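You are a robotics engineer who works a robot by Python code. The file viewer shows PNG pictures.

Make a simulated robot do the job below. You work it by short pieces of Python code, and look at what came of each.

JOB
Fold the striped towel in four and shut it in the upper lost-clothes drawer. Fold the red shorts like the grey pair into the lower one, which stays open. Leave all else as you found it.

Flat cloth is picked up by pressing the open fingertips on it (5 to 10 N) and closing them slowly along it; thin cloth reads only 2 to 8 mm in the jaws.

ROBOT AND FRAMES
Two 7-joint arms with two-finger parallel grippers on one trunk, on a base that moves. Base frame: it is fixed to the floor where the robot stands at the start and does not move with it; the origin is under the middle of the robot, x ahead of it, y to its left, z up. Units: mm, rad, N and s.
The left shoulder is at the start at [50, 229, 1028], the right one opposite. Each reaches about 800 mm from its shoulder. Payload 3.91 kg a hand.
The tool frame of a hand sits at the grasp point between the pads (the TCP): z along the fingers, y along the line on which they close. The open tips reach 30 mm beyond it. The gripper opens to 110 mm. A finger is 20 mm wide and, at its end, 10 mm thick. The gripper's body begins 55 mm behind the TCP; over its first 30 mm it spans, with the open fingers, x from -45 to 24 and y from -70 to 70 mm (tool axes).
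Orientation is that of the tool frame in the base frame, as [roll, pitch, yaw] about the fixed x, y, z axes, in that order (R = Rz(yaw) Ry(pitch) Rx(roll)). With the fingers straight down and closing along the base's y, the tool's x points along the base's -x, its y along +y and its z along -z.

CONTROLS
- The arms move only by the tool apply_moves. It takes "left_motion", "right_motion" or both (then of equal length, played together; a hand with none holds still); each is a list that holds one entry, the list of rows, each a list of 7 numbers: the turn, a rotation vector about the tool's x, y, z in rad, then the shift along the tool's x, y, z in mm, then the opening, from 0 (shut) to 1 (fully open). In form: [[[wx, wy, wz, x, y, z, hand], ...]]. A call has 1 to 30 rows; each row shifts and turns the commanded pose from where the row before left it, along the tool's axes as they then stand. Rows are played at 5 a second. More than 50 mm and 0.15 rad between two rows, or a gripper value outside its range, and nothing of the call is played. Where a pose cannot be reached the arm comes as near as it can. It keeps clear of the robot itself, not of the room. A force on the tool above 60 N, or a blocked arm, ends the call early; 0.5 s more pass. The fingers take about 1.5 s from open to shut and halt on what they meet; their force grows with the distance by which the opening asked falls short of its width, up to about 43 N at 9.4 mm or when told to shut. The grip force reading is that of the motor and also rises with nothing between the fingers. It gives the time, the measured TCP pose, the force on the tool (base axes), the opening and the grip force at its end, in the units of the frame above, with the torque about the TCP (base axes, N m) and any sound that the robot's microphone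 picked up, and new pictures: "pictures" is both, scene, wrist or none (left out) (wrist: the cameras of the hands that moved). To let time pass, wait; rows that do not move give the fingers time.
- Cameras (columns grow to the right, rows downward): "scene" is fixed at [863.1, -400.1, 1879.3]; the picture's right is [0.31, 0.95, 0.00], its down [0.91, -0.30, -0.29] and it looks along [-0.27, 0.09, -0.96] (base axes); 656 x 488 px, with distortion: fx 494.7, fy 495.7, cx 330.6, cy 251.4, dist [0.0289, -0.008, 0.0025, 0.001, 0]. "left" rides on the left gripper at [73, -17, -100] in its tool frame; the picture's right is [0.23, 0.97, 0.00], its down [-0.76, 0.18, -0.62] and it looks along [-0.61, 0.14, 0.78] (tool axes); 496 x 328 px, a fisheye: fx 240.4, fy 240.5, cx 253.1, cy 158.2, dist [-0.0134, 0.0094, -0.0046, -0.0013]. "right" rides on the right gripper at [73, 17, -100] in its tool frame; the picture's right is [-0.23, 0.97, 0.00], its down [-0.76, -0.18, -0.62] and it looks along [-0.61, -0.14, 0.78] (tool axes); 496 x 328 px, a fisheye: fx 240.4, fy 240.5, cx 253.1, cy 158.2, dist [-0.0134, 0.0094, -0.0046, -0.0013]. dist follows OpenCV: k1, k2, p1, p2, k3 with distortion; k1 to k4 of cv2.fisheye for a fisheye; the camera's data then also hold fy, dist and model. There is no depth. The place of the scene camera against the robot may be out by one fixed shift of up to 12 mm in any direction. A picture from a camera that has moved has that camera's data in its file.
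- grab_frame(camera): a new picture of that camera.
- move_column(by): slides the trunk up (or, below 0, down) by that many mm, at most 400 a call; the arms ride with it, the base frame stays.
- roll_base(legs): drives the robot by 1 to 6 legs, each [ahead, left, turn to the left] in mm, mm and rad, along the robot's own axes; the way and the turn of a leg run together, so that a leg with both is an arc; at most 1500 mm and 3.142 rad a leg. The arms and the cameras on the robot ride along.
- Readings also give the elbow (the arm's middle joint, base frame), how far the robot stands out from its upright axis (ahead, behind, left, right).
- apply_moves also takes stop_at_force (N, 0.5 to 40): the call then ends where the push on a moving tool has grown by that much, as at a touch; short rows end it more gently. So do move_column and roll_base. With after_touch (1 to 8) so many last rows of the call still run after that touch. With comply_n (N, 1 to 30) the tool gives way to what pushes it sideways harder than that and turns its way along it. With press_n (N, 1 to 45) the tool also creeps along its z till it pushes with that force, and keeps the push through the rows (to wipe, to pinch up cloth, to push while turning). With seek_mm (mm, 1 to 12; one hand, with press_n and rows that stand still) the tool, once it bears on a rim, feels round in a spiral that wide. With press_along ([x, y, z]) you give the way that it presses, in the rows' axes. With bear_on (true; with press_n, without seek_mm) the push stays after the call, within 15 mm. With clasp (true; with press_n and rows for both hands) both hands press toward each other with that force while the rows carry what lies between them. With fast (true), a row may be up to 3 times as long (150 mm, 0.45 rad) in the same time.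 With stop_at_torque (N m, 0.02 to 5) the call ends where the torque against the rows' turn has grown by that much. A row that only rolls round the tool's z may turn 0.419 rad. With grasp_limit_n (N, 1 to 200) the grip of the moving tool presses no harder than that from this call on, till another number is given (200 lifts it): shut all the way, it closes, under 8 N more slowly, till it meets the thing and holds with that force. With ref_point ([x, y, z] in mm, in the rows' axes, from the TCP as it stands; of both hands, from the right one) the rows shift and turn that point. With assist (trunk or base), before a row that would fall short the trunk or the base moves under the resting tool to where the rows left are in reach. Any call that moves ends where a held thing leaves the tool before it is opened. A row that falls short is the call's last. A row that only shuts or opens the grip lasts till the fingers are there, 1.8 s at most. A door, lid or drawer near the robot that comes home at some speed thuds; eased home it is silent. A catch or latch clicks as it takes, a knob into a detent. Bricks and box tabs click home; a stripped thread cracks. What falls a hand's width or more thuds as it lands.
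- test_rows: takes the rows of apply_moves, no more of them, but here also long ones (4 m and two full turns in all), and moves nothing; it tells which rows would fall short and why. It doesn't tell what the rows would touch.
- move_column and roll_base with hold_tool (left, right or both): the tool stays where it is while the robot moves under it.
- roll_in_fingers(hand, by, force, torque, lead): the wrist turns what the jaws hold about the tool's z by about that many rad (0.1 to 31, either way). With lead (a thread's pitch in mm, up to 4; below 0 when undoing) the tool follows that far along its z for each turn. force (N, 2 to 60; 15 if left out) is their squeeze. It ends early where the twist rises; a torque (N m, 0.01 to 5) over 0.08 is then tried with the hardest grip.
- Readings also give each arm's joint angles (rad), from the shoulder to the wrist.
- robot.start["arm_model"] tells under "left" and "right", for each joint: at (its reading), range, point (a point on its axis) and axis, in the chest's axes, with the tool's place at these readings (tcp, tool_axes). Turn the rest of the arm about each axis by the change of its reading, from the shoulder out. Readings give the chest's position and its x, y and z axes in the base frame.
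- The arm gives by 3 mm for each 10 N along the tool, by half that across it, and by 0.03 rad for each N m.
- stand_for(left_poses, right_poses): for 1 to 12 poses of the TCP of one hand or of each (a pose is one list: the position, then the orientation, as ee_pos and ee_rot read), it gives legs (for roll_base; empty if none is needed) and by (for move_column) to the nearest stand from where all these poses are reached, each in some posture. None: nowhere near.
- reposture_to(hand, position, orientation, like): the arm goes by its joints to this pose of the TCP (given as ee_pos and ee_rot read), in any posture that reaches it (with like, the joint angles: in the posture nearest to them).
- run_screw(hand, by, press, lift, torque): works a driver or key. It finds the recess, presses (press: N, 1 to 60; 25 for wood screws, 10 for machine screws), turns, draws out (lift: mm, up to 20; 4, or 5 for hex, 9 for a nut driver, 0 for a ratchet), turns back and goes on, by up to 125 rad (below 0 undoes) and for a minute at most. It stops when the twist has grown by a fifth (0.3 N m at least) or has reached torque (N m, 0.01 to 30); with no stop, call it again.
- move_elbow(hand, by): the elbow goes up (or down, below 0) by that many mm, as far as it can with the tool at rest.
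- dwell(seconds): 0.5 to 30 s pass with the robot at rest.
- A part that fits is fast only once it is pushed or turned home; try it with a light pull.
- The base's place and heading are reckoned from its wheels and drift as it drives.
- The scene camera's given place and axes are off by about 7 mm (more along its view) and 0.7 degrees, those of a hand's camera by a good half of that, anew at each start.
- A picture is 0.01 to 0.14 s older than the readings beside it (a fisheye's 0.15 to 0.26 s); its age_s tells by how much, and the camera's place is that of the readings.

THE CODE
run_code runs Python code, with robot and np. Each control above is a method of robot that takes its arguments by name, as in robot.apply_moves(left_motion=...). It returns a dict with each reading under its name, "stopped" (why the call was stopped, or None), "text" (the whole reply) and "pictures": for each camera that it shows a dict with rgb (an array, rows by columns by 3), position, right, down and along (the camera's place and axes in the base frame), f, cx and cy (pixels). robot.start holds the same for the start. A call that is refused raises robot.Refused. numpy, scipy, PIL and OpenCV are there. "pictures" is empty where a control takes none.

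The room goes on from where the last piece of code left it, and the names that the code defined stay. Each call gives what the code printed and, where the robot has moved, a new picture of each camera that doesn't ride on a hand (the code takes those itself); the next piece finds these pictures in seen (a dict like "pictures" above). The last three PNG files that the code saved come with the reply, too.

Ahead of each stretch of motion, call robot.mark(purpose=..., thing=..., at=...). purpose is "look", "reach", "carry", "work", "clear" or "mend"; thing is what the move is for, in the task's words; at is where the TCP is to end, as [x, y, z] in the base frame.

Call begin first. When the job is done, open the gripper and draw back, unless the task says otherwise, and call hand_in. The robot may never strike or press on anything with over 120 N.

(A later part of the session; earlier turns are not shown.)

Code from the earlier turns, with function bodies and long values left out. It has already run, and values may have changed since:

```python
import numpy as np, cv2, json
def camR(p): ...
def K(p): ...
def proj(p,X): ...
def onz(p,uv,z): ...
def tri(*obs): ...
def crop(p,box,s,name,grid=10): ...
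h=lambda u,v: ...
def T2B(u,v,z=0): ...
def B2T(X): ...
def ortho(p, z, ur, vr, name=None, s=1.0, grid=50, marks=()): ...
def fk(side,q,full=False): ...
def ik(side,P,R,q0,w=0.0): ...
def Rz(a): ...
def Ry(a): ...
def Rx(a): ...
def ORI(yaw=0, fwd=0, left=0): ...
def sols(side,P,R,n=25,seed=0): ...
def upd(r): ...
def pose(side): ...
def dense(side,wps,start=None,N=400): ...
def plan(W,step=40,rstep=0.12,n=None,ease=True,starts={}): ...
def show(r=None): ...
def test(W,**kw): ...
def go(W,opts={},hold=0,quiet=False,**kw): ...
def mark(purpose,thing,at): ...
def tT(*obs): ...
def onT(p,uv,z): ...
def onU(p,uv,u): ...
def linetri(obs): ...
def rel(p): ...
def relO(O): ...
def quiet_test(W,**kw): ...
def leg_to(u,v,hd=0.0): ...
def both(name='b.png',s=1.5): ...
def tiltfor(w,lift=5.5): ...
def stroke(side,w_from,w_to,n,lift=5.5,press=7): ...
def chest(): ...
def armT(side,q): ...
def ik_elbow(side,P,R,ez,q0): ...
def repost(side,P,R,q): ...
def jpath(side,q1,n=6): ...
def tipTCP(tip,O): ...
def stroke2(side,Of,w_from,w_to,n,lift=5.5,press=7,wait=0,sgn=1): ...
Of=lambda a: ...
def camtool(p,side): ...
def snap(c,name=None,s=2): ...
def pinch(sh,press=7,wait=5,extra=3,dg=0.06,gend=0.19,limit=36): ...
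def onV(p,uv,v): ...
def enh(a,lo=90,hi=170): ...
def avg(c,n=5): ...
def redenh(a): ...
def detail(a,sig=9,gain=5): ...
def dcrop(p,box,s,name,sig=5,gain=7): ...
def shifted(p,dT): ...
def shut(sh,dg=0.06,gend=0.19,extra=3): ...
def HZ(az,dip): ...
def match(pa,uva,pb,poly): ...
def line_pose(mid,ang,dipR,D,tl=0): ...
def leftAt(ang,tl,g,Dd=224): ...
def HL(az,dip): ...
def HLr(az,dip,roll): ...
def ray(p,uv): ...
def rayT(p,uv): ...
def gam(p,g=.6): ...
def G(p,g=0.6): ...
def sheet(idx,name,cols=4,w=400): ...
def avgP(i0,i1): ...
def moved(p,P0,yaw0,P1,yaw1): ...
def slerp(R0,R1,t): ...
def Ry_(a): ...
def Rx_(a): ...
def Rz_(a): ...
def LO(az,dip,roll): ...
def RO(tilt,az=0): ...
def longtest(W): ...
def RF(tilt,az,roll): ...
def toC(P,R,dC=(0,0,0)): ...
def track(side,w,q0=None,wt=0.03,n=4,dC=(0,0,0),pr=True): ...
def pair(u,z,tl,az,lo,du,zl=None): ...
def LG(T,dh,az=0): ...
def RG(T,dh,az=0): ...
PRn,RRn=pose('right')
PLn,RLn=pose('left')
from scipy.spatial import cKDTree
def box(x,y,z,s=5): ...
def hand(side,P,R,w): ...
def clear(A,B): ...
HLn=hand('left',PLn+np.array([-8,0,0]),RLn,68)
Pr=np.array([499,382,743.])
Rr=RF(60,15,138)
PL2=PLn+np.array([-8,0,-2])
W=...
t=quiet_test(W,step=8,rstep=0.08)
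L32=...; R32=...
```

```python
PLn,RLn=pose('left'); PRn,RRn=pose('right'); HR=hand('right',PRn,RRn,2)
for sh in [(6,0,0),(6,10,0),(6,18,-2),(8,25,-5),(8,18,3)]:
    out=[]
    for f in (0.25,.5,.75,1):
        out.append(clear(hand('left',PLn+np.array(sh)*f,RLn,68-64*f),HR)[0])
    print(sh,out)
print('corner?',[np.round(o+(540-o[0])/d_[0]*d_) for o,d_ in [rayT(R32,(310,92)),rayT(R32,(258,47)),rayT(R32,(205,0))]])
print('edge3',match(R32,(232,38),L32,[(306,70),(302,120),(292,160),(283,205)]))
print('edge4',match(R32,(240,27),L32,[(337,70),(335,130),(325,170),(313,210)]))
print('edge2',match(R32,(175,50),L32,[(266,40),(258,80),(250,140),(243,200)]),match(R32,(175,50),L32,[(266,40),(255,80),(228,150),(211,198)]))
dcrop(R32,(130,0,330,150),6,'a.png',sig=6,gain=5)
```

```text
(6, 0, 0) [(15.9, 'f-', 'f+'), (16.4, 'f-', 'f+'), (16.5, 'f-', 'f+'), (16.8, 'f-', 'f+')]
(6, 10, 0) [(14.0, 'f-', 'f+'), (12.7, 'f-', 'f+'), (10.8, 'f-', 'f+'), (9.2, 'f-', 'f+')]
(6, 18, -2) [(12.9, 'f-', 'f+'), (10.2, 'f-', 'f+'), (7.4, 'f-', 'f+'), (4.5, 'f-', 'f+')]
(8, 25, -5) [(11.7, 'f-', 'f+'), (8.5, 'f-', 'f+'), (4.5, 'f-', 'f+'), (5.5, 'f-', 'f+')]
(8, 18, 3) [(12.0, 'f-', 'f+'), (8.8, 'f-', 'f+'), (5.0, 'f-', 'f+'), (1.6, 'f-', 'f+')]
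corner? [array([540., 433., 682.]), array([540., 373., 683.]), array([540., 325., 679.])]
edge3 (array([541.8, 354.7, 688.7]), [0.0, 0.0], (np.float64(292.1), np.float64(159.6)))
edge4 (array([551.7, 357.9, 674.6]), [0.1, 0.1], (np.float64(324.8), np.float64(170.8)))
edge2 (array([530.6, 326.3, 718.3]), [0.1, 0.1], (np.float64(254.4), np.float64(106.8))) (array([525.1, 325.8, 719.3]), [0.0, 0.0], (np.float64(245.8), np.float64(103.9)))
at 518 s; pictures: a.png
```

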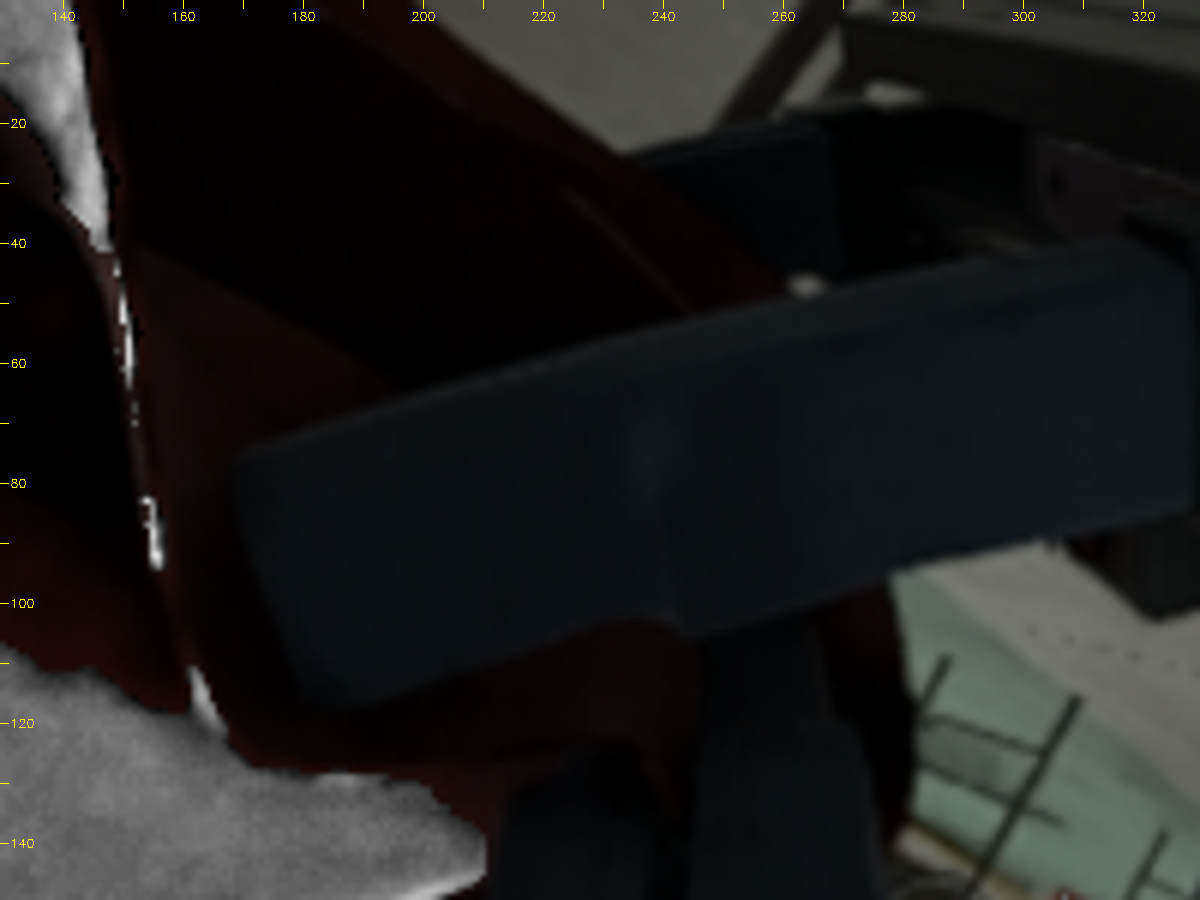

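```python
PLn,RLn=pose('left')
P1=PLn+np.array([-6,0,-22]); P2=PLn+np.array([-12,-6,-4])
for P_,w_ in [(P1,85),(P2,92)]: print(clear(hand('left',P_,RLn,w_),HR))
W={'left':[(P1,RLn,.72),(P1+np.array([-6,-3,0]),RLn,.84),(P2,RLn,.84)]}
t=quiet_test(W,step=10); print(t)
if 'every row' in t[1]:
    mark('reach','red shorts',(530,352,716))
    r=go(W,step=10,hold=2)
    L33=avg('left',4); R33=avg('right',4)
    crop(G(L33,.5),(80,0,400,220),3,'b.png',grid=20); crop(G(R33,.5),(100,0,400,200),4,'c.png',grid=20)
```

```text
[(30.3, 'f-', 'f+'), (31.5, 'f-', 'f-'), (45.1, 'f-', 'body')]
[(24.2, 'f-', 'f+'), (25.7, 'f-', 'f-'), (26.1, 'f-', 'body')]
(7, 'every row is in reach')
left T [515.6 352.1 697.6] z [ 0.26 -0.64  0.72] y [ 0.94  0.01 -0.34] w 92.8 gf 0.1 F [ 0.04 -0.92  0.3 ] q [0.654, 0.452, -1.41, 0.955, -2.529, -1.541, -2.208] elb [271. 599. 753.]
right T [499.2 381.6 743.2] z [ 0.84  0.22 -0.5 ] y [-0.53  0.55 -0.65] w 2.0 gf 42.8 F [0.44 1.05 1.3 ] q [1.778, -0.243, -2.206, 1.73, -2.58, 1.265, -1.772] elb [ 387.  112. 1029.]
base T [ 42.3 247.7] 0.002 chest z 979.6 clock 519.4 stopped None
  > left joints allow a turn about the tool's z of: [0.873, -5.411]
  > stops so far: 1
at 522 s; pictures: scene, b.png, c.png
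```

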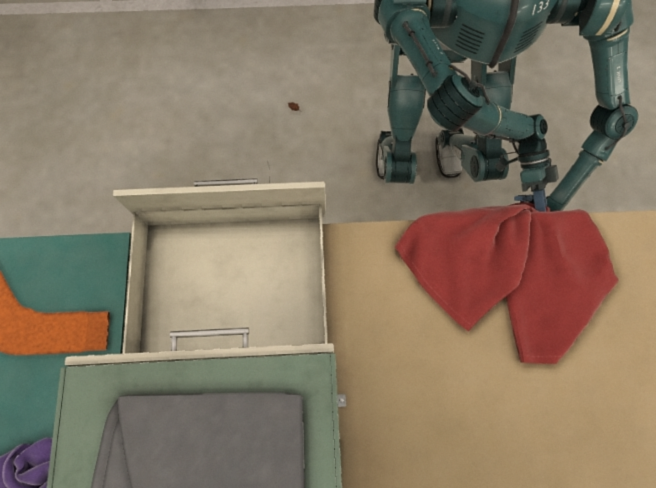

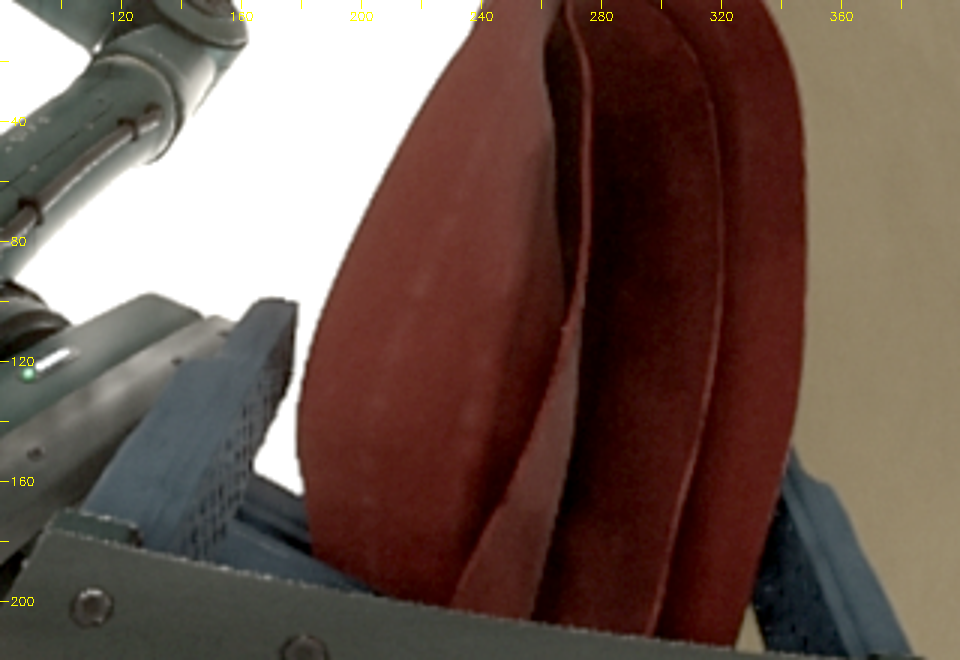

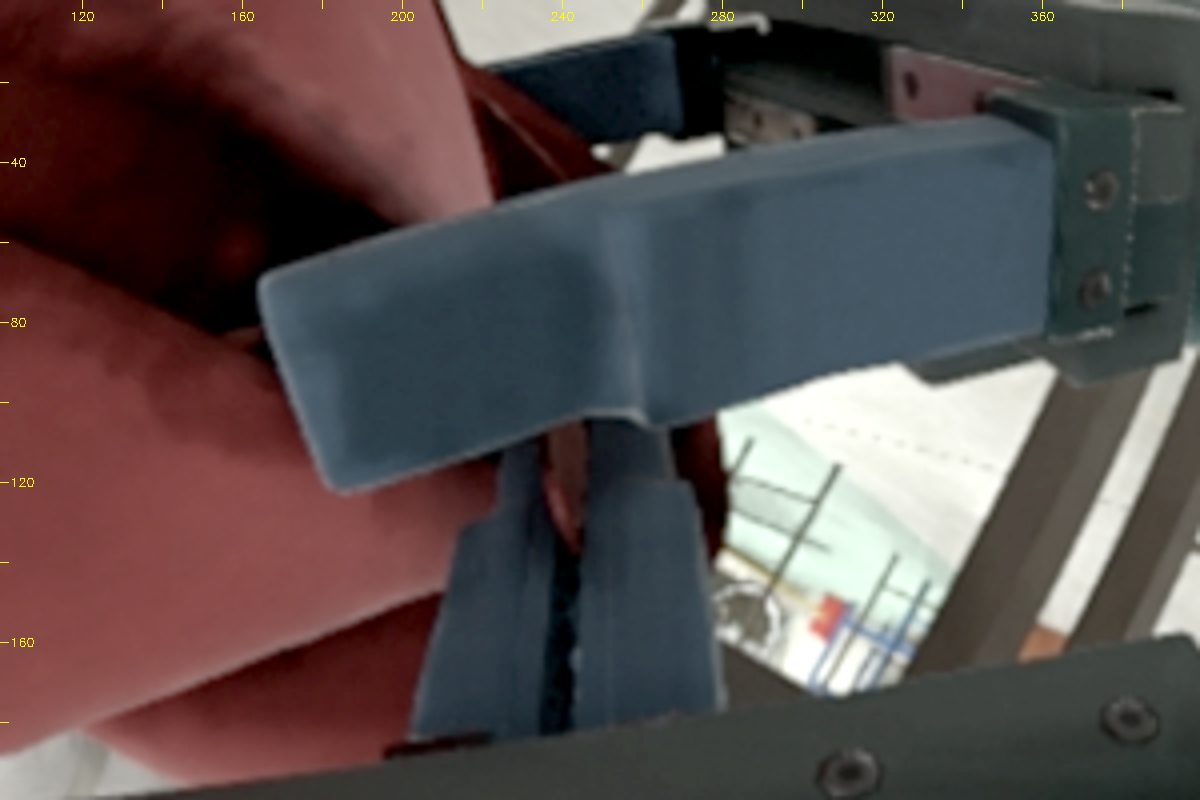

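```python
PLn,RLn=pose('left')
P1=PLn+np.array([-1,-3,18]); sh=np.array([12,1,0.])
cl=[clear(hand('left',P1+sh*f,RLn,92-88*f),HR)[0] for f in (0,.25,.5,.75,1)]; print(cl)
FR=cKDTree(box((564,584),(250,480),(737,776),4))
print([round(float(FR.query(np.vstack(list(hand('left',P1+sh*f,RLn,92-88*f).values())))[0].min()),1) for f in (0,.25,.5,.75,1)])
if min(c[0] for c in cl)>4:
    r=go({'left':[(P1,RLn,.84)]},step=8,quiet=True)
    r=shut({'left':sh},dg=0.09)
    L34=avg('left',4); R34=avg('right',4)
    crop(G(L34,.5),(80,0,400,220),3,'b.png',grid=20); crop(G(R34,.5),(100,0,400,200),4,'c.png',grid=20)
```

```text
[(13.8, 'f-', 'body'), (15.2, 'f-', 'f+'), (15.1, 'f-', 'f+'), (14.9, 'f-', 'f+'), (15.2, 'f-', 'f+')]
[9.5, 6.7, 5.6, 8.9, 16.2]
left T [525.9 349.7 716.6] z [ 0.26 -0.64  0.72] y [ 0.94  0.01 -0.34] w 7.7 gf 26.9 F [-4.98 -0.73  2.7 ] q [0.681, 0.469, -1.396, 1.004, -2.52, -1.494, -2.203] elb [275. 603. 760.]
right T [500.7 381.4 742.4] z [ 0.84  0.22 -0.5 ] y [-0.53  0.55 -0.65] w 2.0 gf 43.4 F [ 4.45  0.79 -1.4 ] q [1.777, -0.241, -2.21, 1.726, -2.583, 1.26, -1.772] elb [ 387.  112. 1029.]
base T [ 42.3 247.7] 0.002 chest z 979.6 clock 525.7 stopped None
  > left joints allow a turn about the tool's z of: [0.873, -5.411]
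  > stops so far: 1
at 526 s; pictures: scene, b.png, c.png
```

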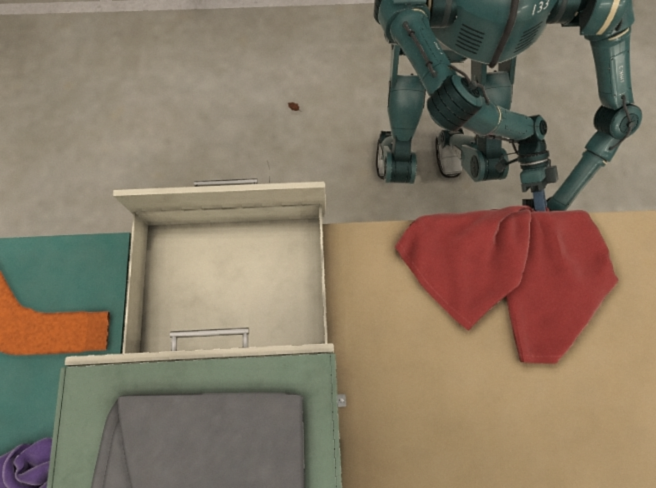

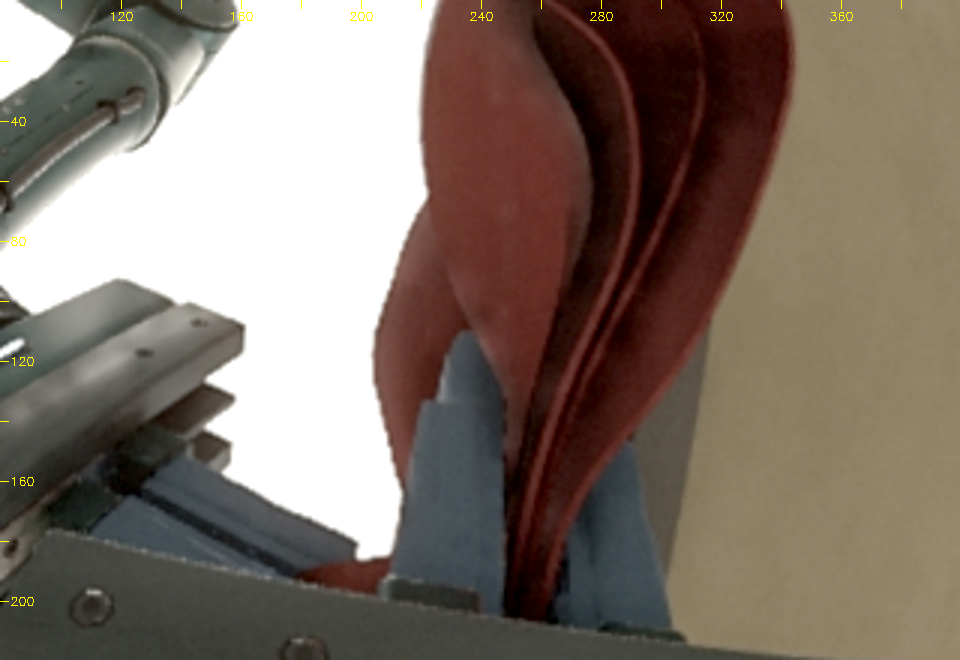

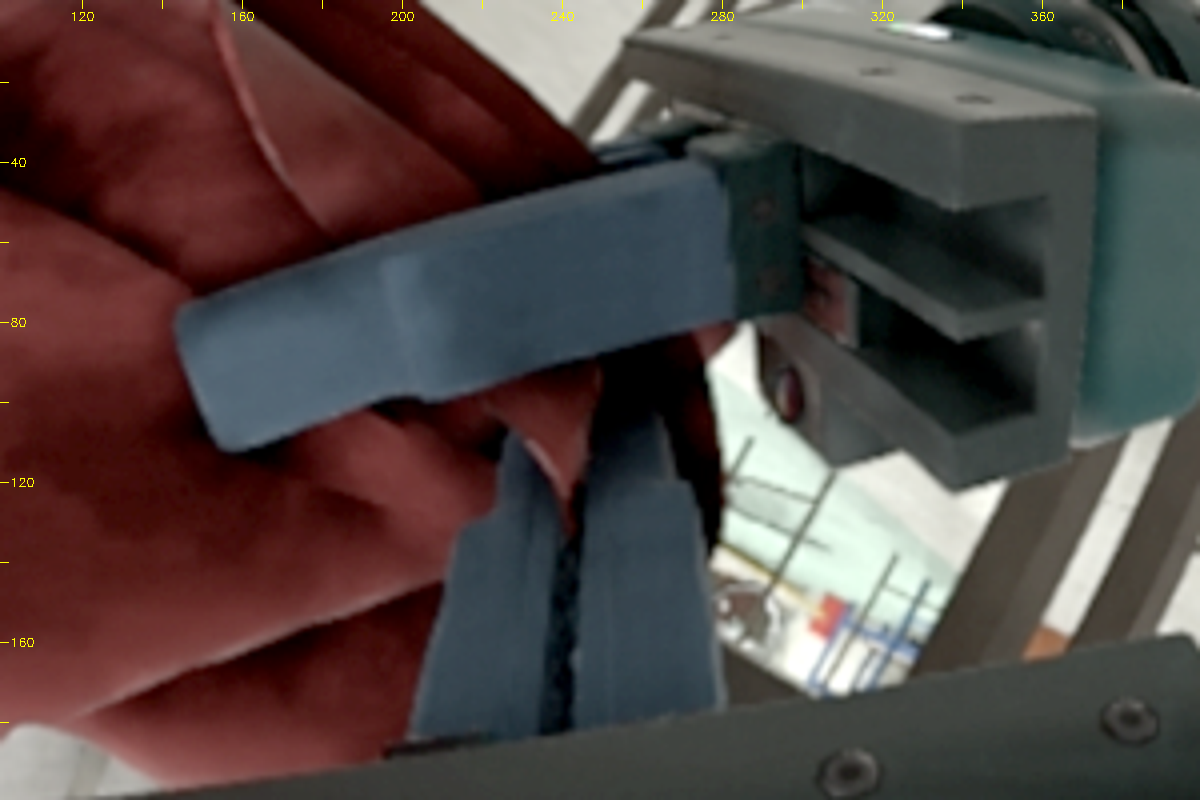

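```python
PRn,RRn=pose('right')
Pa=PRn-6*RRn[:,1]
W={'right':[(Pa,RRn,.14),(Pa-45*RRn[:,2],RRn,.16),(np.array([440,330,790.]),RF(62,15,110),.3)]}
t=quiet_test(W,step=16,rstep=0.12); print(t)
if 'every row' in t[1]:
    mark('clear','red shorts',(440,330,790))
    r=go(W,step=16,rstep=0.12,hold=2)
    L35=avg('left',4); R35=avg('right',4)
    crop(G(L35,.5),(80,0,400,220),3,'b.png',grid=20); crop(G(R35,.6),(0,0,496,220),2,'c.png',grid=20)
```

```text
(10, 'every row is in reach')
left T [526.1 350.6 716.3] z [ 0.26 -0.64  0.72] y [ 0.94  0.01 -0.34] w 7.2 gf 34.2 F [-0.62 -1.52  0.2 ] q [0.681, 0.468, -1.396, 0.997, -2.522, -1.499, -2.201] elb [276. 602. 760.]
right T [438.7 330.3 790.7] z [ 0.85  0.23 -0.48] y [-0.4   0.87 -0.3 ] w 33.0 gf 0.0 F [0.53 1.49 0.9 ] q [1.765, -0.049, -2.049, 2.105, -2.653, 1.559, -1.33] elb [ 398.   55. 1030.]
base T [ 42.3 247.7] 0.002 chest z 980.1 clock 528.5 stopped None
  > right joints allow a turn about the tool's z of: [4.538, -1.571]
  > stops so far: 1
at 529 s; pictures: scene, b.png, c.png
```

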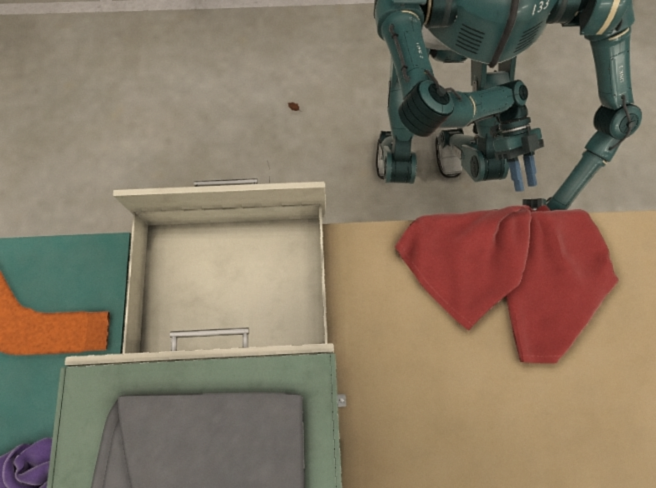

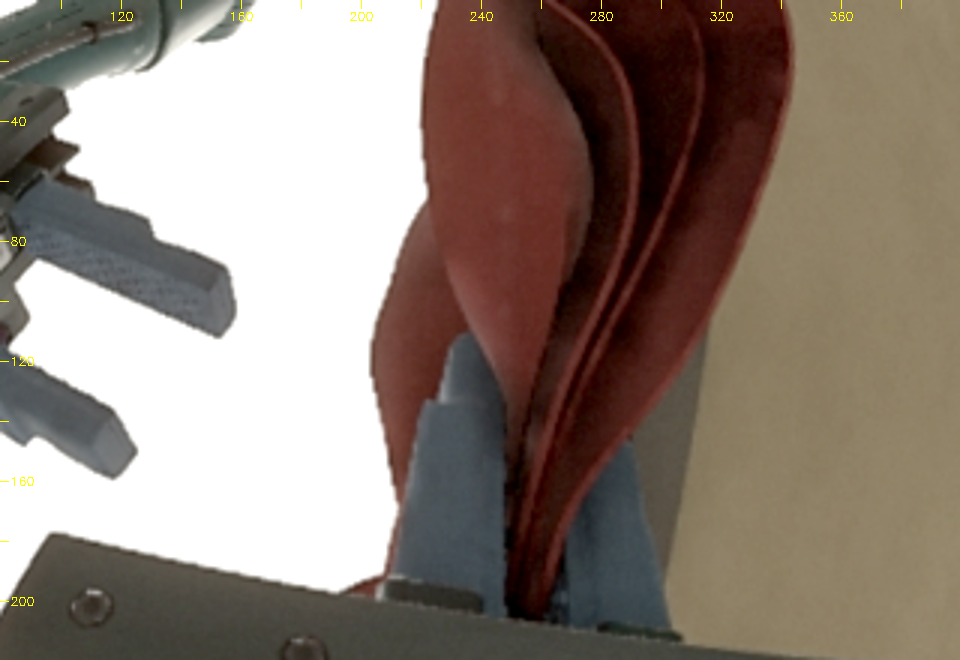

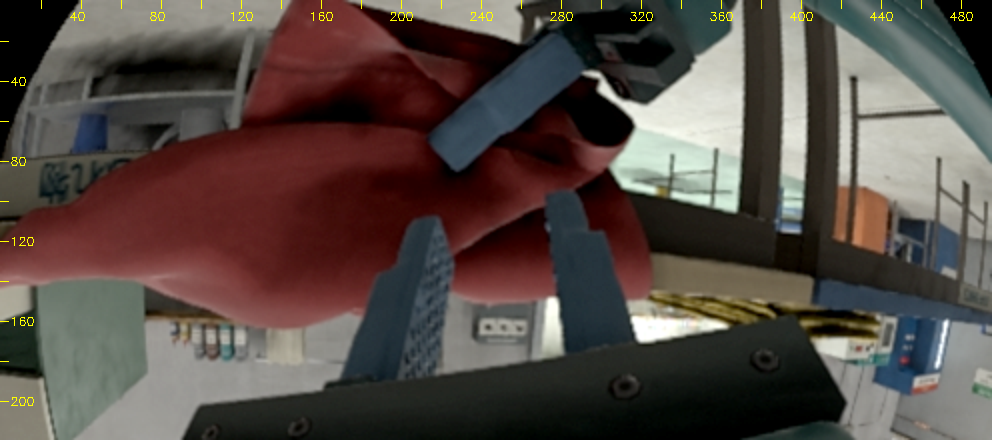

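```python
for dz in [0,80]:
  for T,dh in [(150,70),(135,70),(150,55)]:
    Rg=RG(T,dh); Pg=np.array([533,225,705.+dz]); Ps=Pg-90*Rg[:,2]
    w=[((440,260,780+dz),RF(70,18,60),.4),((440,205,720+dz),RG(95,dh),.5),(Ps,Rg,.5),(Pg,Rg,.5),((480,225,830+dz),RG(100,dh),0),((560,225,1000),RG(50,dh),0),((600,225,1200),RG(0,dh),0)]
    print(dz,T,dh,longtest({'right':w})[:200])
print([np.round(o+(528-o[0])/d_[0]*d_) for o,d_ in [rayT(R35,(148,0)),rayT(R35,(122,62)),rayT(R35,(305,58)),rayT(R35,(298,40))]])
crop(G(R35,.55),(110,0,350,130),5,'c.png',grid=10)
```

```text
0 150 70 right hand would fall short: row 2, 3, 4, 5, 6, 7 (row 2: joint 3, 5 at its end (1 is at the shoulder); short by 73.0 mm and 0.96 rad; the last pose is in reach with the trunk moved by 200.0 mm; with 
0 135 70 right hand would fall short: row 2, 3, 4, 5, 6, 7 (row 2: joint 3, 5 at its end (1 is at the shoulder); short by 73.0 mm and 0.96 rad; the last pose is in reach with the trunk moved by 200.0 mm; with 
0 150 55 right hand would fall short: row 2, 3, 4, 5, 6, 7 (row 2: joint 3, 5 at its end (1 is at the shoulder); short by 75.0 mm and 0.977 rad; the last pose is in reach with the trunk moved by 150.0 mm; with
80 150 70 right hand would fall short: row 2, 3, 4, 5, 6, 7 (row 2: joint 3, 5 at its end (1 is at the shoulder); short by 54.0 mm and 0.716 rad; the last pose is in reach with the trunk moved by 200.0 mm; with
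80 135 70 right hand would fall short: row 2, 3, 4, 5, 6, 7 (row 2: joint 3, 5 at its end (1 is at the shoulder); short by 54.0 mm and 0.716 rad; the last pose is in reach with the trunk moved by 200.0 mm; with
80 150 55 right hand would fall short: row 2, 3, 4, 5, 6, 7 (row 2: joint 3, 5 at its end (1 is at the shoulder); short by 64.0 mm and 0.838 rad; the last pose is in reach with the trunk moved by 150.0 mm; with
[array([528., 250., 678.]), array([528., 237., 737.]), array([528., 407., 712.]), array([528., 397., 694.])]
at 529 s; pictures: scene, c.png
```

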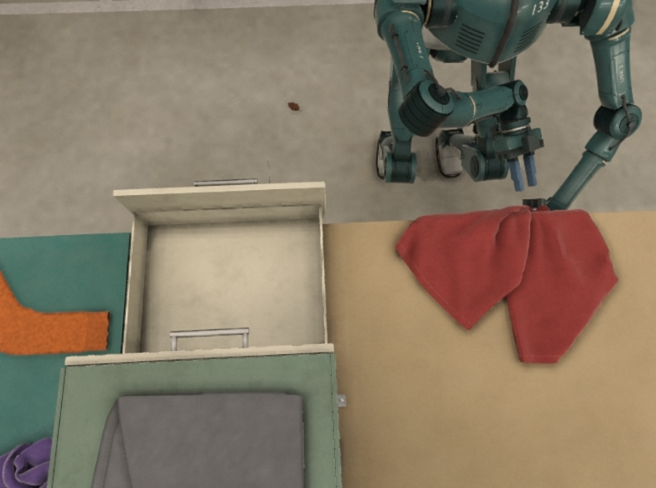

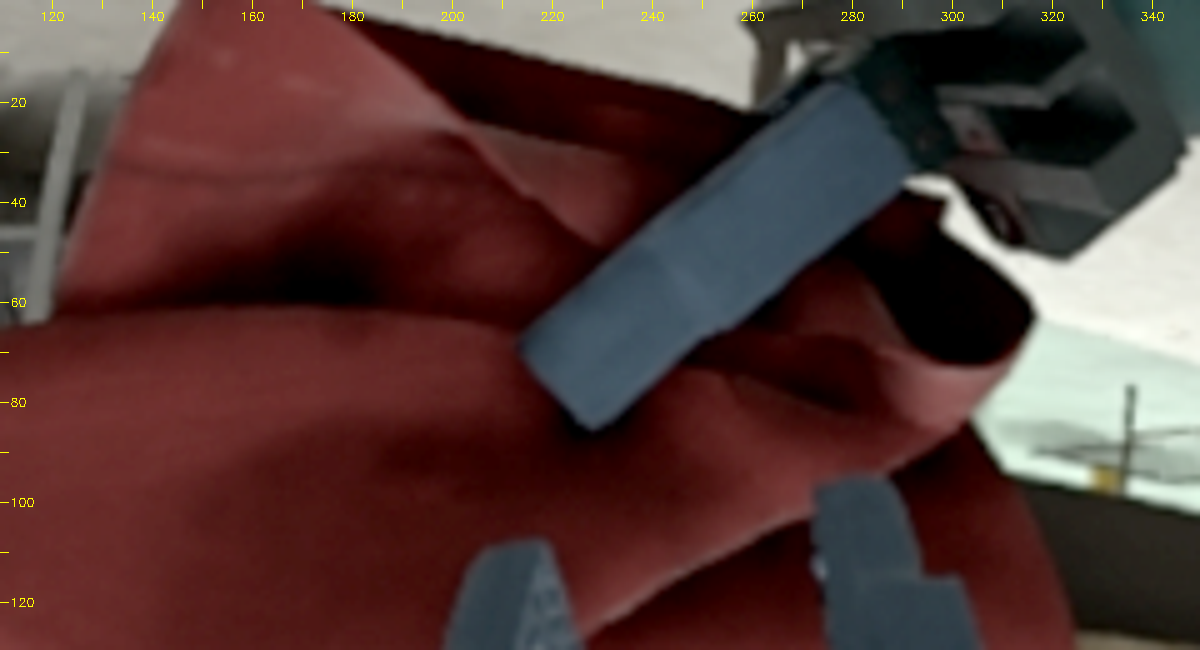

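```python
for dz in [0,70]:
  for vv in [100,40]:
    for T,dh in [(150,45),(150,60),(135,60),(140,70)]:
        Rg=RG(T,dh); Pg=np.array([533,262,690.+dz]); Ps=Pg-80*Rg[:,2]
        w=[((450,200,820+dz),RF(65,25,60),.4),((450,vv,800+dz),RG(85,45),.5),((450,vv+20,720+dz),RG(120,45),.5),(Ps,Rg,.5),(Pg,Rg,.5),((480,262,830+dz),RG(100,dh),0),((560,262,1000),RG(50,dh),0),((600,262,1150),RG(0,dh),0)]
        print(dz,vv,T,dh,longtest({'right':w})[:130])
```

```text
0 100 150 45 right hand would fall short: row 1, 2, 3, 4, 5, 6, 7 (row 1: joint 5 at its end (1 is at the shoulder); short by 39.0 mm and 0.244
0 100 150 60 right hand would fall short: row 1, 2, 3, 4, 5, 6, 7, 8 (row 1: joint 5 at its end (1 is at the shoulder); short by 39.0 mm and 0.
0 100 135 60 right hand would fall short: row 1, 2, 3, 4, 5, 6, 7, 8 (row 1: joint 5 at its end (1 is at the shoulder); short by 39.0 mm and 0.
0 100 140 70 right hand would fall short: row 1, 2, 3, 4, 5, 6, 7, 8 (row 1: joint 5 at its end (1 is at the shoulder); short by 39.0 mm and 0.
0 40 150 45 right hand would fall short: row 1, 2, 3, 4, 5, 6, 7 (row 1: joint 5 at its end (1 is at the shoulder); short by 39.0 mm and 0.244
0 40 150 60 right hand would fall short: row 1, 2, 3, 4, 5, 6, 7, 8 (row 1: joint 5 at its end (1 is at the shoulder); short by 39.0 mm and 0.
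0 40 135 60 right hand would fall short: row 1, 2, 3, 4, 5, 6, 7, 8 (row 1: joint 5 at its end (1 is at the shoulder); short by 39.0 mm and 0.
0 40 140 70 right hand would fall short: row 1, 2, 3, 4, 5, 6, 7, 8 (row 1: joint 5 at its end (1 is at the shoulder); short by 39.0 mm and 0.
70 100 150 45 right hand would fall short: row 2 (row 2: joint 4 at its end (1 is at the shoulder); short by 103.0 mm and 1.134 rad; another pos
70 100 150 60 right hand would fall short: row 2, 8 (row 2: joint 4 at its end (1 is at the shoulder); short by 103.0 mm and 1.134 rad; the last
70 100 135 60 right hand would fall short: row 2, 8 (row 2: joint 4 at its end (1 is at the shoulder); short by 103.0 mm and 1.134 rad; the last
70 100 140 70 right hand would fall short: row 2, 8 (row 2: joint 4 at its end (1 is at the shoulder); short by 103.0 mm and 1.134 rad; the last
70 40 150 45 right hand would fall short: row 2, 3 (row 2: joint 4 at its end (1 is at the shoulder); short by 162.0 mm and 1.134 rad; another 
70 40 150 60 right hand would fall short: row 2, 3, 8 (row 2: joint 4 at its end (1 is at the shoulder); short by 162.0 mm and 1.134 rad; the l
70 40 135 60 right hand would fall short: row 2, 3, 8 (row 2: joint 4 at its end (1 is at the shoulder); short by 162.0 mm and 1.134 rad; the l
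70 40 140 70 right hand would fall short: row 2, 3, 8 (row 2: joint 4 at its end (1 is at the shoulder); short by 162.0 mm and 1.134 rad; the l
at 529 s; pictures: scene
```

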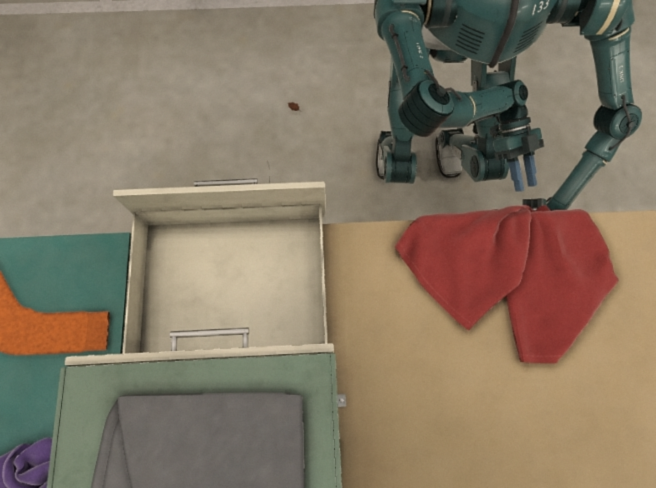

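```python
rng=np.random.default_rng(1)
def OR(az,el,roll):  # fingers at azimuth az from +u toward +v, elevation el; roll 0 = camera toward +v side
    return RF(90+el,az,roll)
Rg=RG(145,58); Pg=np.array([533,264,688.]); Ps=Pg-80*Rg[:,2]
print(np.round(Rg[:,2],2),np.round(Ps))
print([np.round(q,2) for q in sols('right',*toC(Pg,Rg),12) if q[5]<0 and q[4]<0])
good=[]
for i in range(60):
    A=((rng.uniform(440,475),rng.uniform(170,270),rng.uniform(730,850)),OR(rng.uniform(25,60),rng.uniform(-35,-5),rng.uniform(20,90)),.4)
    B=((rng.uniform(440,480),rng.uniform(110,200),rng.uniform(640,740)),RG(rng.uniform(80,120),rng.uniform(35,55)),.5)
    t=longtest({'right':[A,B,(Ps,Rg,.5),(Pg,Rg,.5)]})
    if 'every' in t: good.append((A,B)); print(i,np.round(A[0]),np.round(A[1][:,2],2),np.round(B[0]),np.round(B[1][:,2],2))
    elif i<8: print(t[:150])
print(len(good))
```

```text
[0.49 0.53 0.69] [494. 222. 632.]
[array([ 0.53,  0.17, -1.22,  0.91, -2.51, -1.28, -2.2 ]), array([ 0.62,  0.19, -1.41,  0.91, -2.32, -1.34, -2.27]), array([ 0.59,  0.18, -1.35,  0.91, -2.38, -1.32, -2.25]), array([ 0.55,  0.17, -1.26,  0.91, -2.47, -1.29, -2.21]), array([ 0.69,  0.2 , -1.59,  0.91, -2.15, -1.4 , -2.32]), array([ 0.74,  0.19, -1.69,  0.91, -2.05, -1.44, -2.34])]
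right hand would fall short: row 1, 2, 3, 4 (row 1: joint 5 at its end (1 is at the shoulder); short by 48.0 mm and 0.559 rad; another posture of the 
right hand would fall short: row 1, 2, 3, 4 (row 1: joint 5 at its end (1 is at the shoulder); short by 64.0 mm and 0.628 rad; another posture of the 
right hand would fall short: row 1 (row 1: joint 5 at its end (1 is at the shoulder); short by 40.0 mm and 0.524 rad; another posture of the arm reach
right hand would fall short: row 1, 2, 3, 4 (row 1: joint 3, 5 at its end (1 is at the shoulder); short by 33.0 mm and 0.262 rad; another posture of t
4 [469. 221. 791.] [ 0.54  0.67 -0.51] [467. 181. 659.] [0.58 0.78 0.24]
5 [443. 256. 833.] [ 0.53  0.77 -0.36] [440. 168. 712.] [0.6  0.76 0.26]
6 [448. 234. 827.] [ 0.45  0.74 -0.51] [476. 148. 699.] [ 0.74  0.66 -0.12]
7 [472. 253. 836.] [ 0.59  0.66 -0.46] [448. 185. 646.] [0.57 0.78 0.24]
26 [468. 262. 810.] [ 0.56  0.66 -0.5 ] [443. 197. 705.] [0.59 0.74 0.31]
29 [442. 191. 747.] [ 0.42  0.71 -0.57] [442. 168. 645.] [ 0.59  0.8  -0.08]
35 [457. 209. 804.] [ 0.71  0.47 -0.53] [466. 145. 739.] [0.65 0.75 0.07]
43 [468. 259. 839.] [ 0.47  0.71 -0.53] [458. 190. 682.] [0.58 0.82 0.01]
51 [442. 179. 830.] [ 0.62  0.59 -0.52] [462. 155. 661.] [0.79 0.61 0.1 ]
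58 [443. 221. 825.] [ 0.47  0.81 -0.35] [463. 143. 652.] [0.76 0.63 0.15]
10
at 529 s; pictures: scene
```

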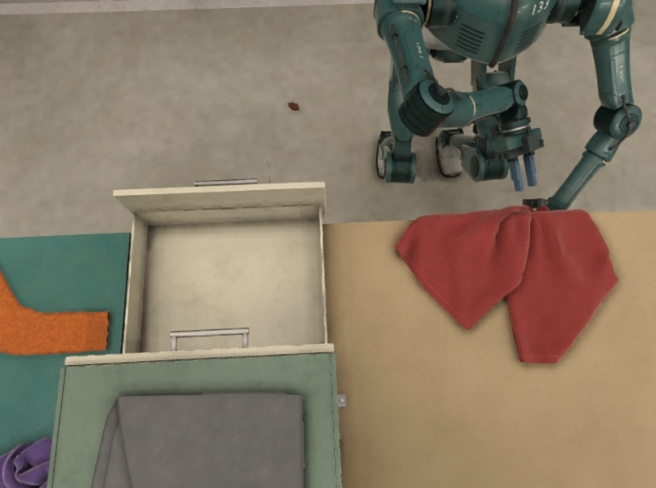

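```python
HLn=hand('left',*pose('left'),7)
TB=cKDTree(np.vstack([box((515,600),(-100,500),(737,805),8),box((515,560),(235,420),(672,740),8)]))
def pathclear(W,side='right',**kw):
    rows,ps=plan(W,**kw); Pi,Ri=ps[side]; a=b=1e9
    for P_,R_ in zip(Pi[1:],Ri[1:]):
        Hh=hand(side,P_,R_,50); pts=np.vstack(list(Hh.values())); a=min(a,TB.query(pts)[0].min()); b=min(b,cKDTree(np.vstack(list(HLn.values()))).query(pts)[0].min())
    return round(a,1),round(b,1)
Ps2=Pg-92*Rg[:,2]; cand=[]
for k,(A,B) in enumerate(good):
    W={'right':[A,B,(Ps2,Rg,.5)]}; t=quiet_test(W,step=30,rstep=0.14)
    w2=longtest({'right':[A,B,(Ps2,Rg,.5),(Pg,Rg,.5),((490,264,800),RG(110,58),0),((540,264,950),RG(60,58),0),((600,264,1080),RG(15,58),0)]})
    print(k,t[0],t[1][:60],pathclear(W,step=30,rstep=0.14),w2[:100])
```

```text
0 22 right hand would fall short: row 3 (row 3: joint 5 at its en (np.float64(3.0), np.float64(63.0)) right hand would fall short: row 7 (row 7: joint 3, 7 at its end (1 is at the shoulder); short by 10
1 21 every row is in reach (np.float64(31.3), np.float64(65.4)) right hand would fall short: row 7 (row 7: joint 3, 7 at its end (1 is at the shoulder); short by 10
2 27 every row is in reach (np.float64(7.8), np.float64(67.2)) right hand would fall short: row 7 (row 7: joint 3, 7 at its end (1 is at the shoulder); short by 10
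3 21 every row is in reach (np.float64(3.0), np.float64(66.2)) right hand would fall short: row 7 (row 7: joint 3, 7 at its end (1 is at the shoulder); short by 10
4 23 every row is in reach (np.float64(15.6), np.float64(60.3)) right hand would fall short: row 7 (row 7: joint 3, 7 at its end (1 is at the shoulder); short by 10
5 27 every row is in reach (np.float64(31.8), np.float64(64.6)) right hand would fall short: row 7 (row 7: joint 3, 7 at its end (1 is at the shoulder); short by 10
6 24 every row is in reach (np.float64(20.9), np.float64(65.8)) right hand would fall short: row 7 (row 7: joint 3, 7 at its end (1 is at the shoulder); short by 10
7 25 every row is in reach (np.float64(11.7), np.float64(66.3)) right hand would fall short: row 7 (row 7: joint 3, 7 at its end (1 is at the shoulder); short by 10
8 24 every row is in reach (np.float64(31.2), np.float64(70.8)) right hand would fall short: row 7 (row 7: joint 3, 7 at its end (1 is at the shoulder); short by 10
9 24 every row is in reach (np.float64(30.8), np.float64(66.6)) right hand would fall short: row 7 (row 7: joint 3, 7 at its end (1 is at the shoulder); short by 10
at 529 s; pictures: scene
```

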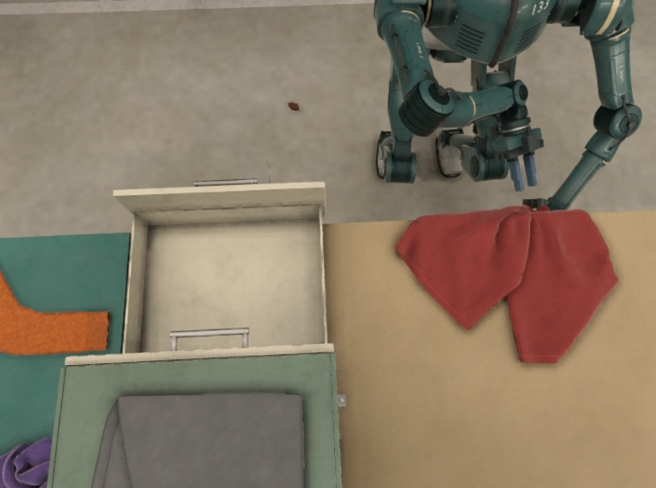

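```python
A,B=good[1]; W={'right':[A,B,(Ps2,Rg,.5)]}
mark('reach','red shorts',Pg)
r=go(W,step=30,rstep=0.14,hold=2)
L36=avg('left',4); R36=avg('right',5)
crop(G(R36,.55),(100,0,420,200),3,'c.png',grid=20); crop(G(L36,.5),(80,0,400,220),3,'b.png',grid=20)
```

```text
left T [526.2 350.7 716.2] z [ 0.26 -0.64  0.72] y [ 0.94  0.01 -0.34] w 7.2 gf 33.8 F [-0.8  -1.25  0.  ] q [0.681, 0.471, -1.396, 1.002, -2.522, -1.496, -2.201] elb [276. 603. 760.]
right T [488.8 215.3 624. ] z [0.48 0.53 0.7 ] y [-0.82 -0.01  0.57] w 54.5 gf 0.1 F [1.55 1.56 2.  ] q [0.445, 0.19, -1.26, 0.749, -2.536, -1.513, -2.149] elb [232. -18. 704.]
base T [ 42.3 247.7] 0.002 chest z 979.1 clock 533.6 stopped None
  > right joints allow a turn about the tool's z of: [5.236, -0.873]
  > stops so far: 1
at 534 s; pictures: scene, c.png, b.png
```

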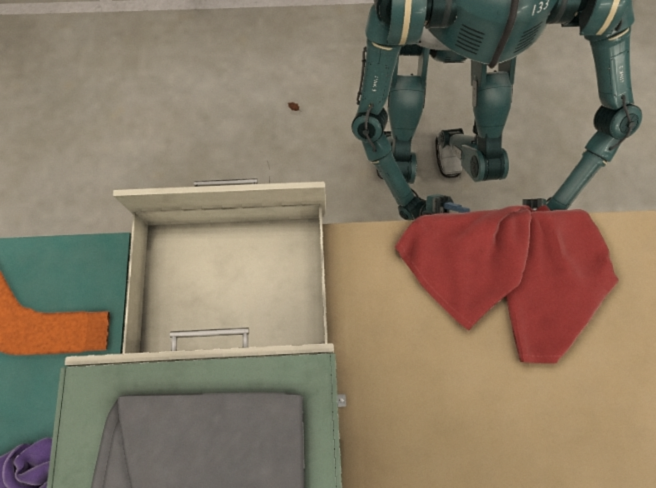

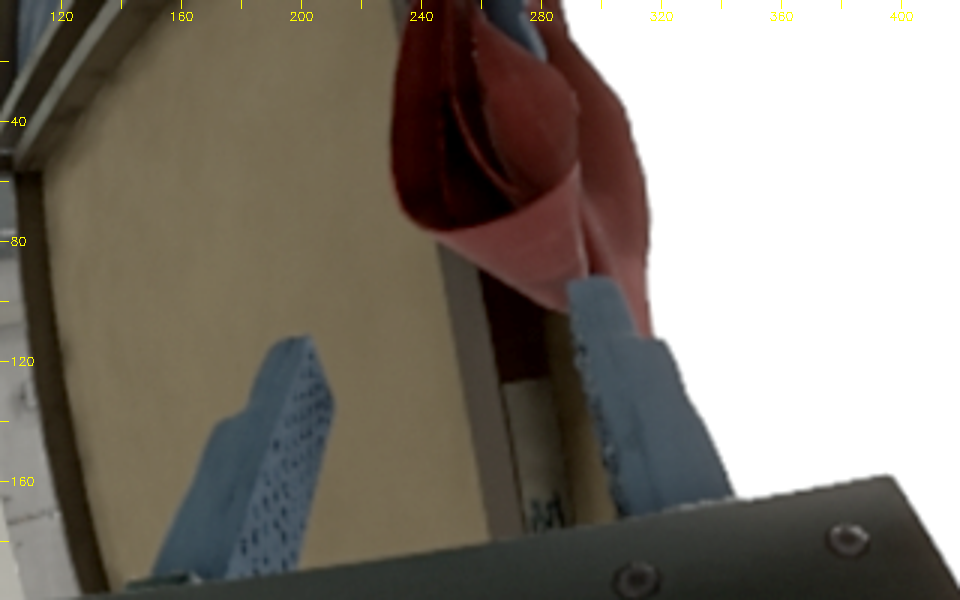

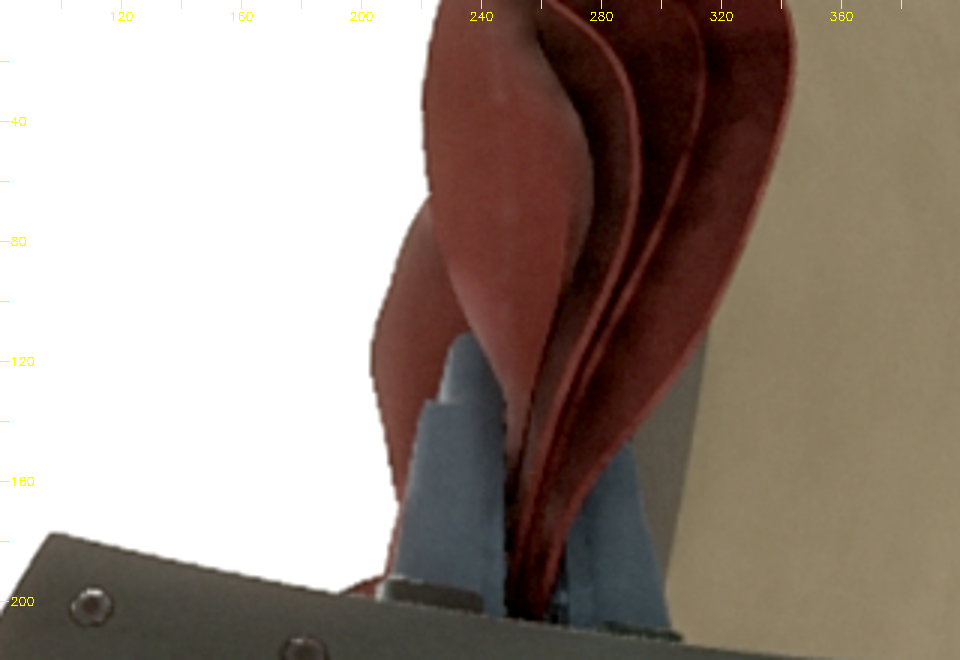

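```python
for uv in [(245,77),(231,50),(270,71),(292,55),(292,80),(288,103),(268,68),(248,60),(316,70)]:
    o,d_=rayT(R36,uv); print(uv,[np.round(o+(v-o[1])/d_[1]*d_) for v in (245,255,270,290)])
print(match(R35,(150,0),R36,[(231,50),(236,70),(245,77),(270,71),(292,55)]))
print(match(R35,(172,0),R36,[(270,71),(292,55),(290,30),(262,10)]))
print(match(R35,(131,29),R36,[(245,77),(288,103)]))
print(match(L36,(343,20),R36,[(234,15),(231,50),(236,70),(245,77)]))
print(match(L36,(222,30),R36,[(270,71),(292,55),(291,30),(280,20),(262,8)]))
```

```text
(245, 77) [array([472., 245., 611.]), array([500., 255., 642.]), array([541., 270., 690.]), array([596., 290., 754.])]
(231, 50) [array([449., 245., 580.]), array([467., 255., 600.]), array([495., 270., 629.]), array([531., 290., 669.])]
(270, 71) [array([462., 245., 616.]), array([486., 255., 650.]), array([521., 270., 701.]), array([569., 290., 770.])]
(292, 55) [array([444., 245., 606.]), array([461., 255., 636.]), array([485., 270., 682.]), array([518., 290., 742.])]
(292, 80) [array([471., 245., 649.]), array([498., 255., 696.]), array([539., 270., 767.]), array([594., 290., 861.])]
(288, 103) [array([549., 245., 762.]), array([607., 255., 855.]), array([694., 270., 993.]), array([ 809.,  290., 1177.])]
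(268, 68) [array([459., 245., 611.]), array([482., 255., 643.]), array([515., 270., 691.]), array([560., 290., 755.])]
(248, 60) [array([454., 245., 593.]), array([475., 255., 618.]), array([505., 270., 656.]), array([547., 290., 706.])]
(316, 70) [array([452., 245., 642.]), array([472., 255., 687.]), array([501., 270., 754.]), array([541., 290., 842.])]
(array([508.9, 260.2, 685.2]), [4.8, 4.8], (np.float64(269.9), np.float64(71.0)))
(array([491.6, 275.2, 693.6]), [0.1, 0.1], (np.float64(291.9), np.float64(53.6)))
(array([519.4, 242.5, 709.9]), [0.0, 0.0], (np.float64(283.7), np.float64(100.4)))
(array([528.9, 289.1, 665.6]), [0.5, 0.5], (np.float64(231.1), np.float64(49.3)))
(array([491.3, 296.8, 701.3]), [0.0, 0.0], (np.float64(291.1), np.float64(31.3)))
at 534 s; pictures: none, as the robot has not moved
```

```python
Pg=np.array([514,272,690.])
print(clear(HLn,hand('right',Pg,Rg,72)))
W={'right':[(Pg-45*Rg[:,2]+np.array([-2,0,0]),Rg,.66),(Pg,Rg,.66)]}
t=quiet_test(W,step=14); print(t)
if 'every row' in t[1]:
    mark('reach','red shorts',Pg)
    r=go(W,step=14,hold=2)
    L37=avg('left',4); R37=avg('right',5)
    crop(G(R37,.55),(100,0,420,200),3,'c.png',grid=20); crop(G(L37,.5),(80,0,400,220),3,'b.png',grid=20)
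```

```text
[(31.1, 'cam', 'cam'), (37.0, 'f-', 'f+'), (47.9, 'f+', 'f+')]
(9, 'every row is in reach')
left T [526.1 350.6 716.2] z [ 0.26 -0.64  0.72] y [ 0.94  0.01 -0.34] w 7.2 gf 33.5 F [-0.8  -1.25  0.2 ] q [0.681, 0.469, -1.396, 0.998, -2.522, -1.497, -2.201] elb [276. 603. 760.]
right T [514.5 272.4 689.6] z [0.48 0.53 0.69] y [-0.82 -0.    0.57] w 73.4 gf 0.1 F [1.52 1.66 2.1 ] q [0.517, 0.194, -1.265, 0.99, -2.473, -1.267, -2.265] elb [250. -18. 715.]
base T [ 42.3 247.7] 0.002 chest z 979.7 clock 536.0 stopped None
  > right joints allow a turn about the tool's z of: [5.411, -0.873]
  > stops so far: 1
at 536 s; pictures: scene, c.png, b.png
```

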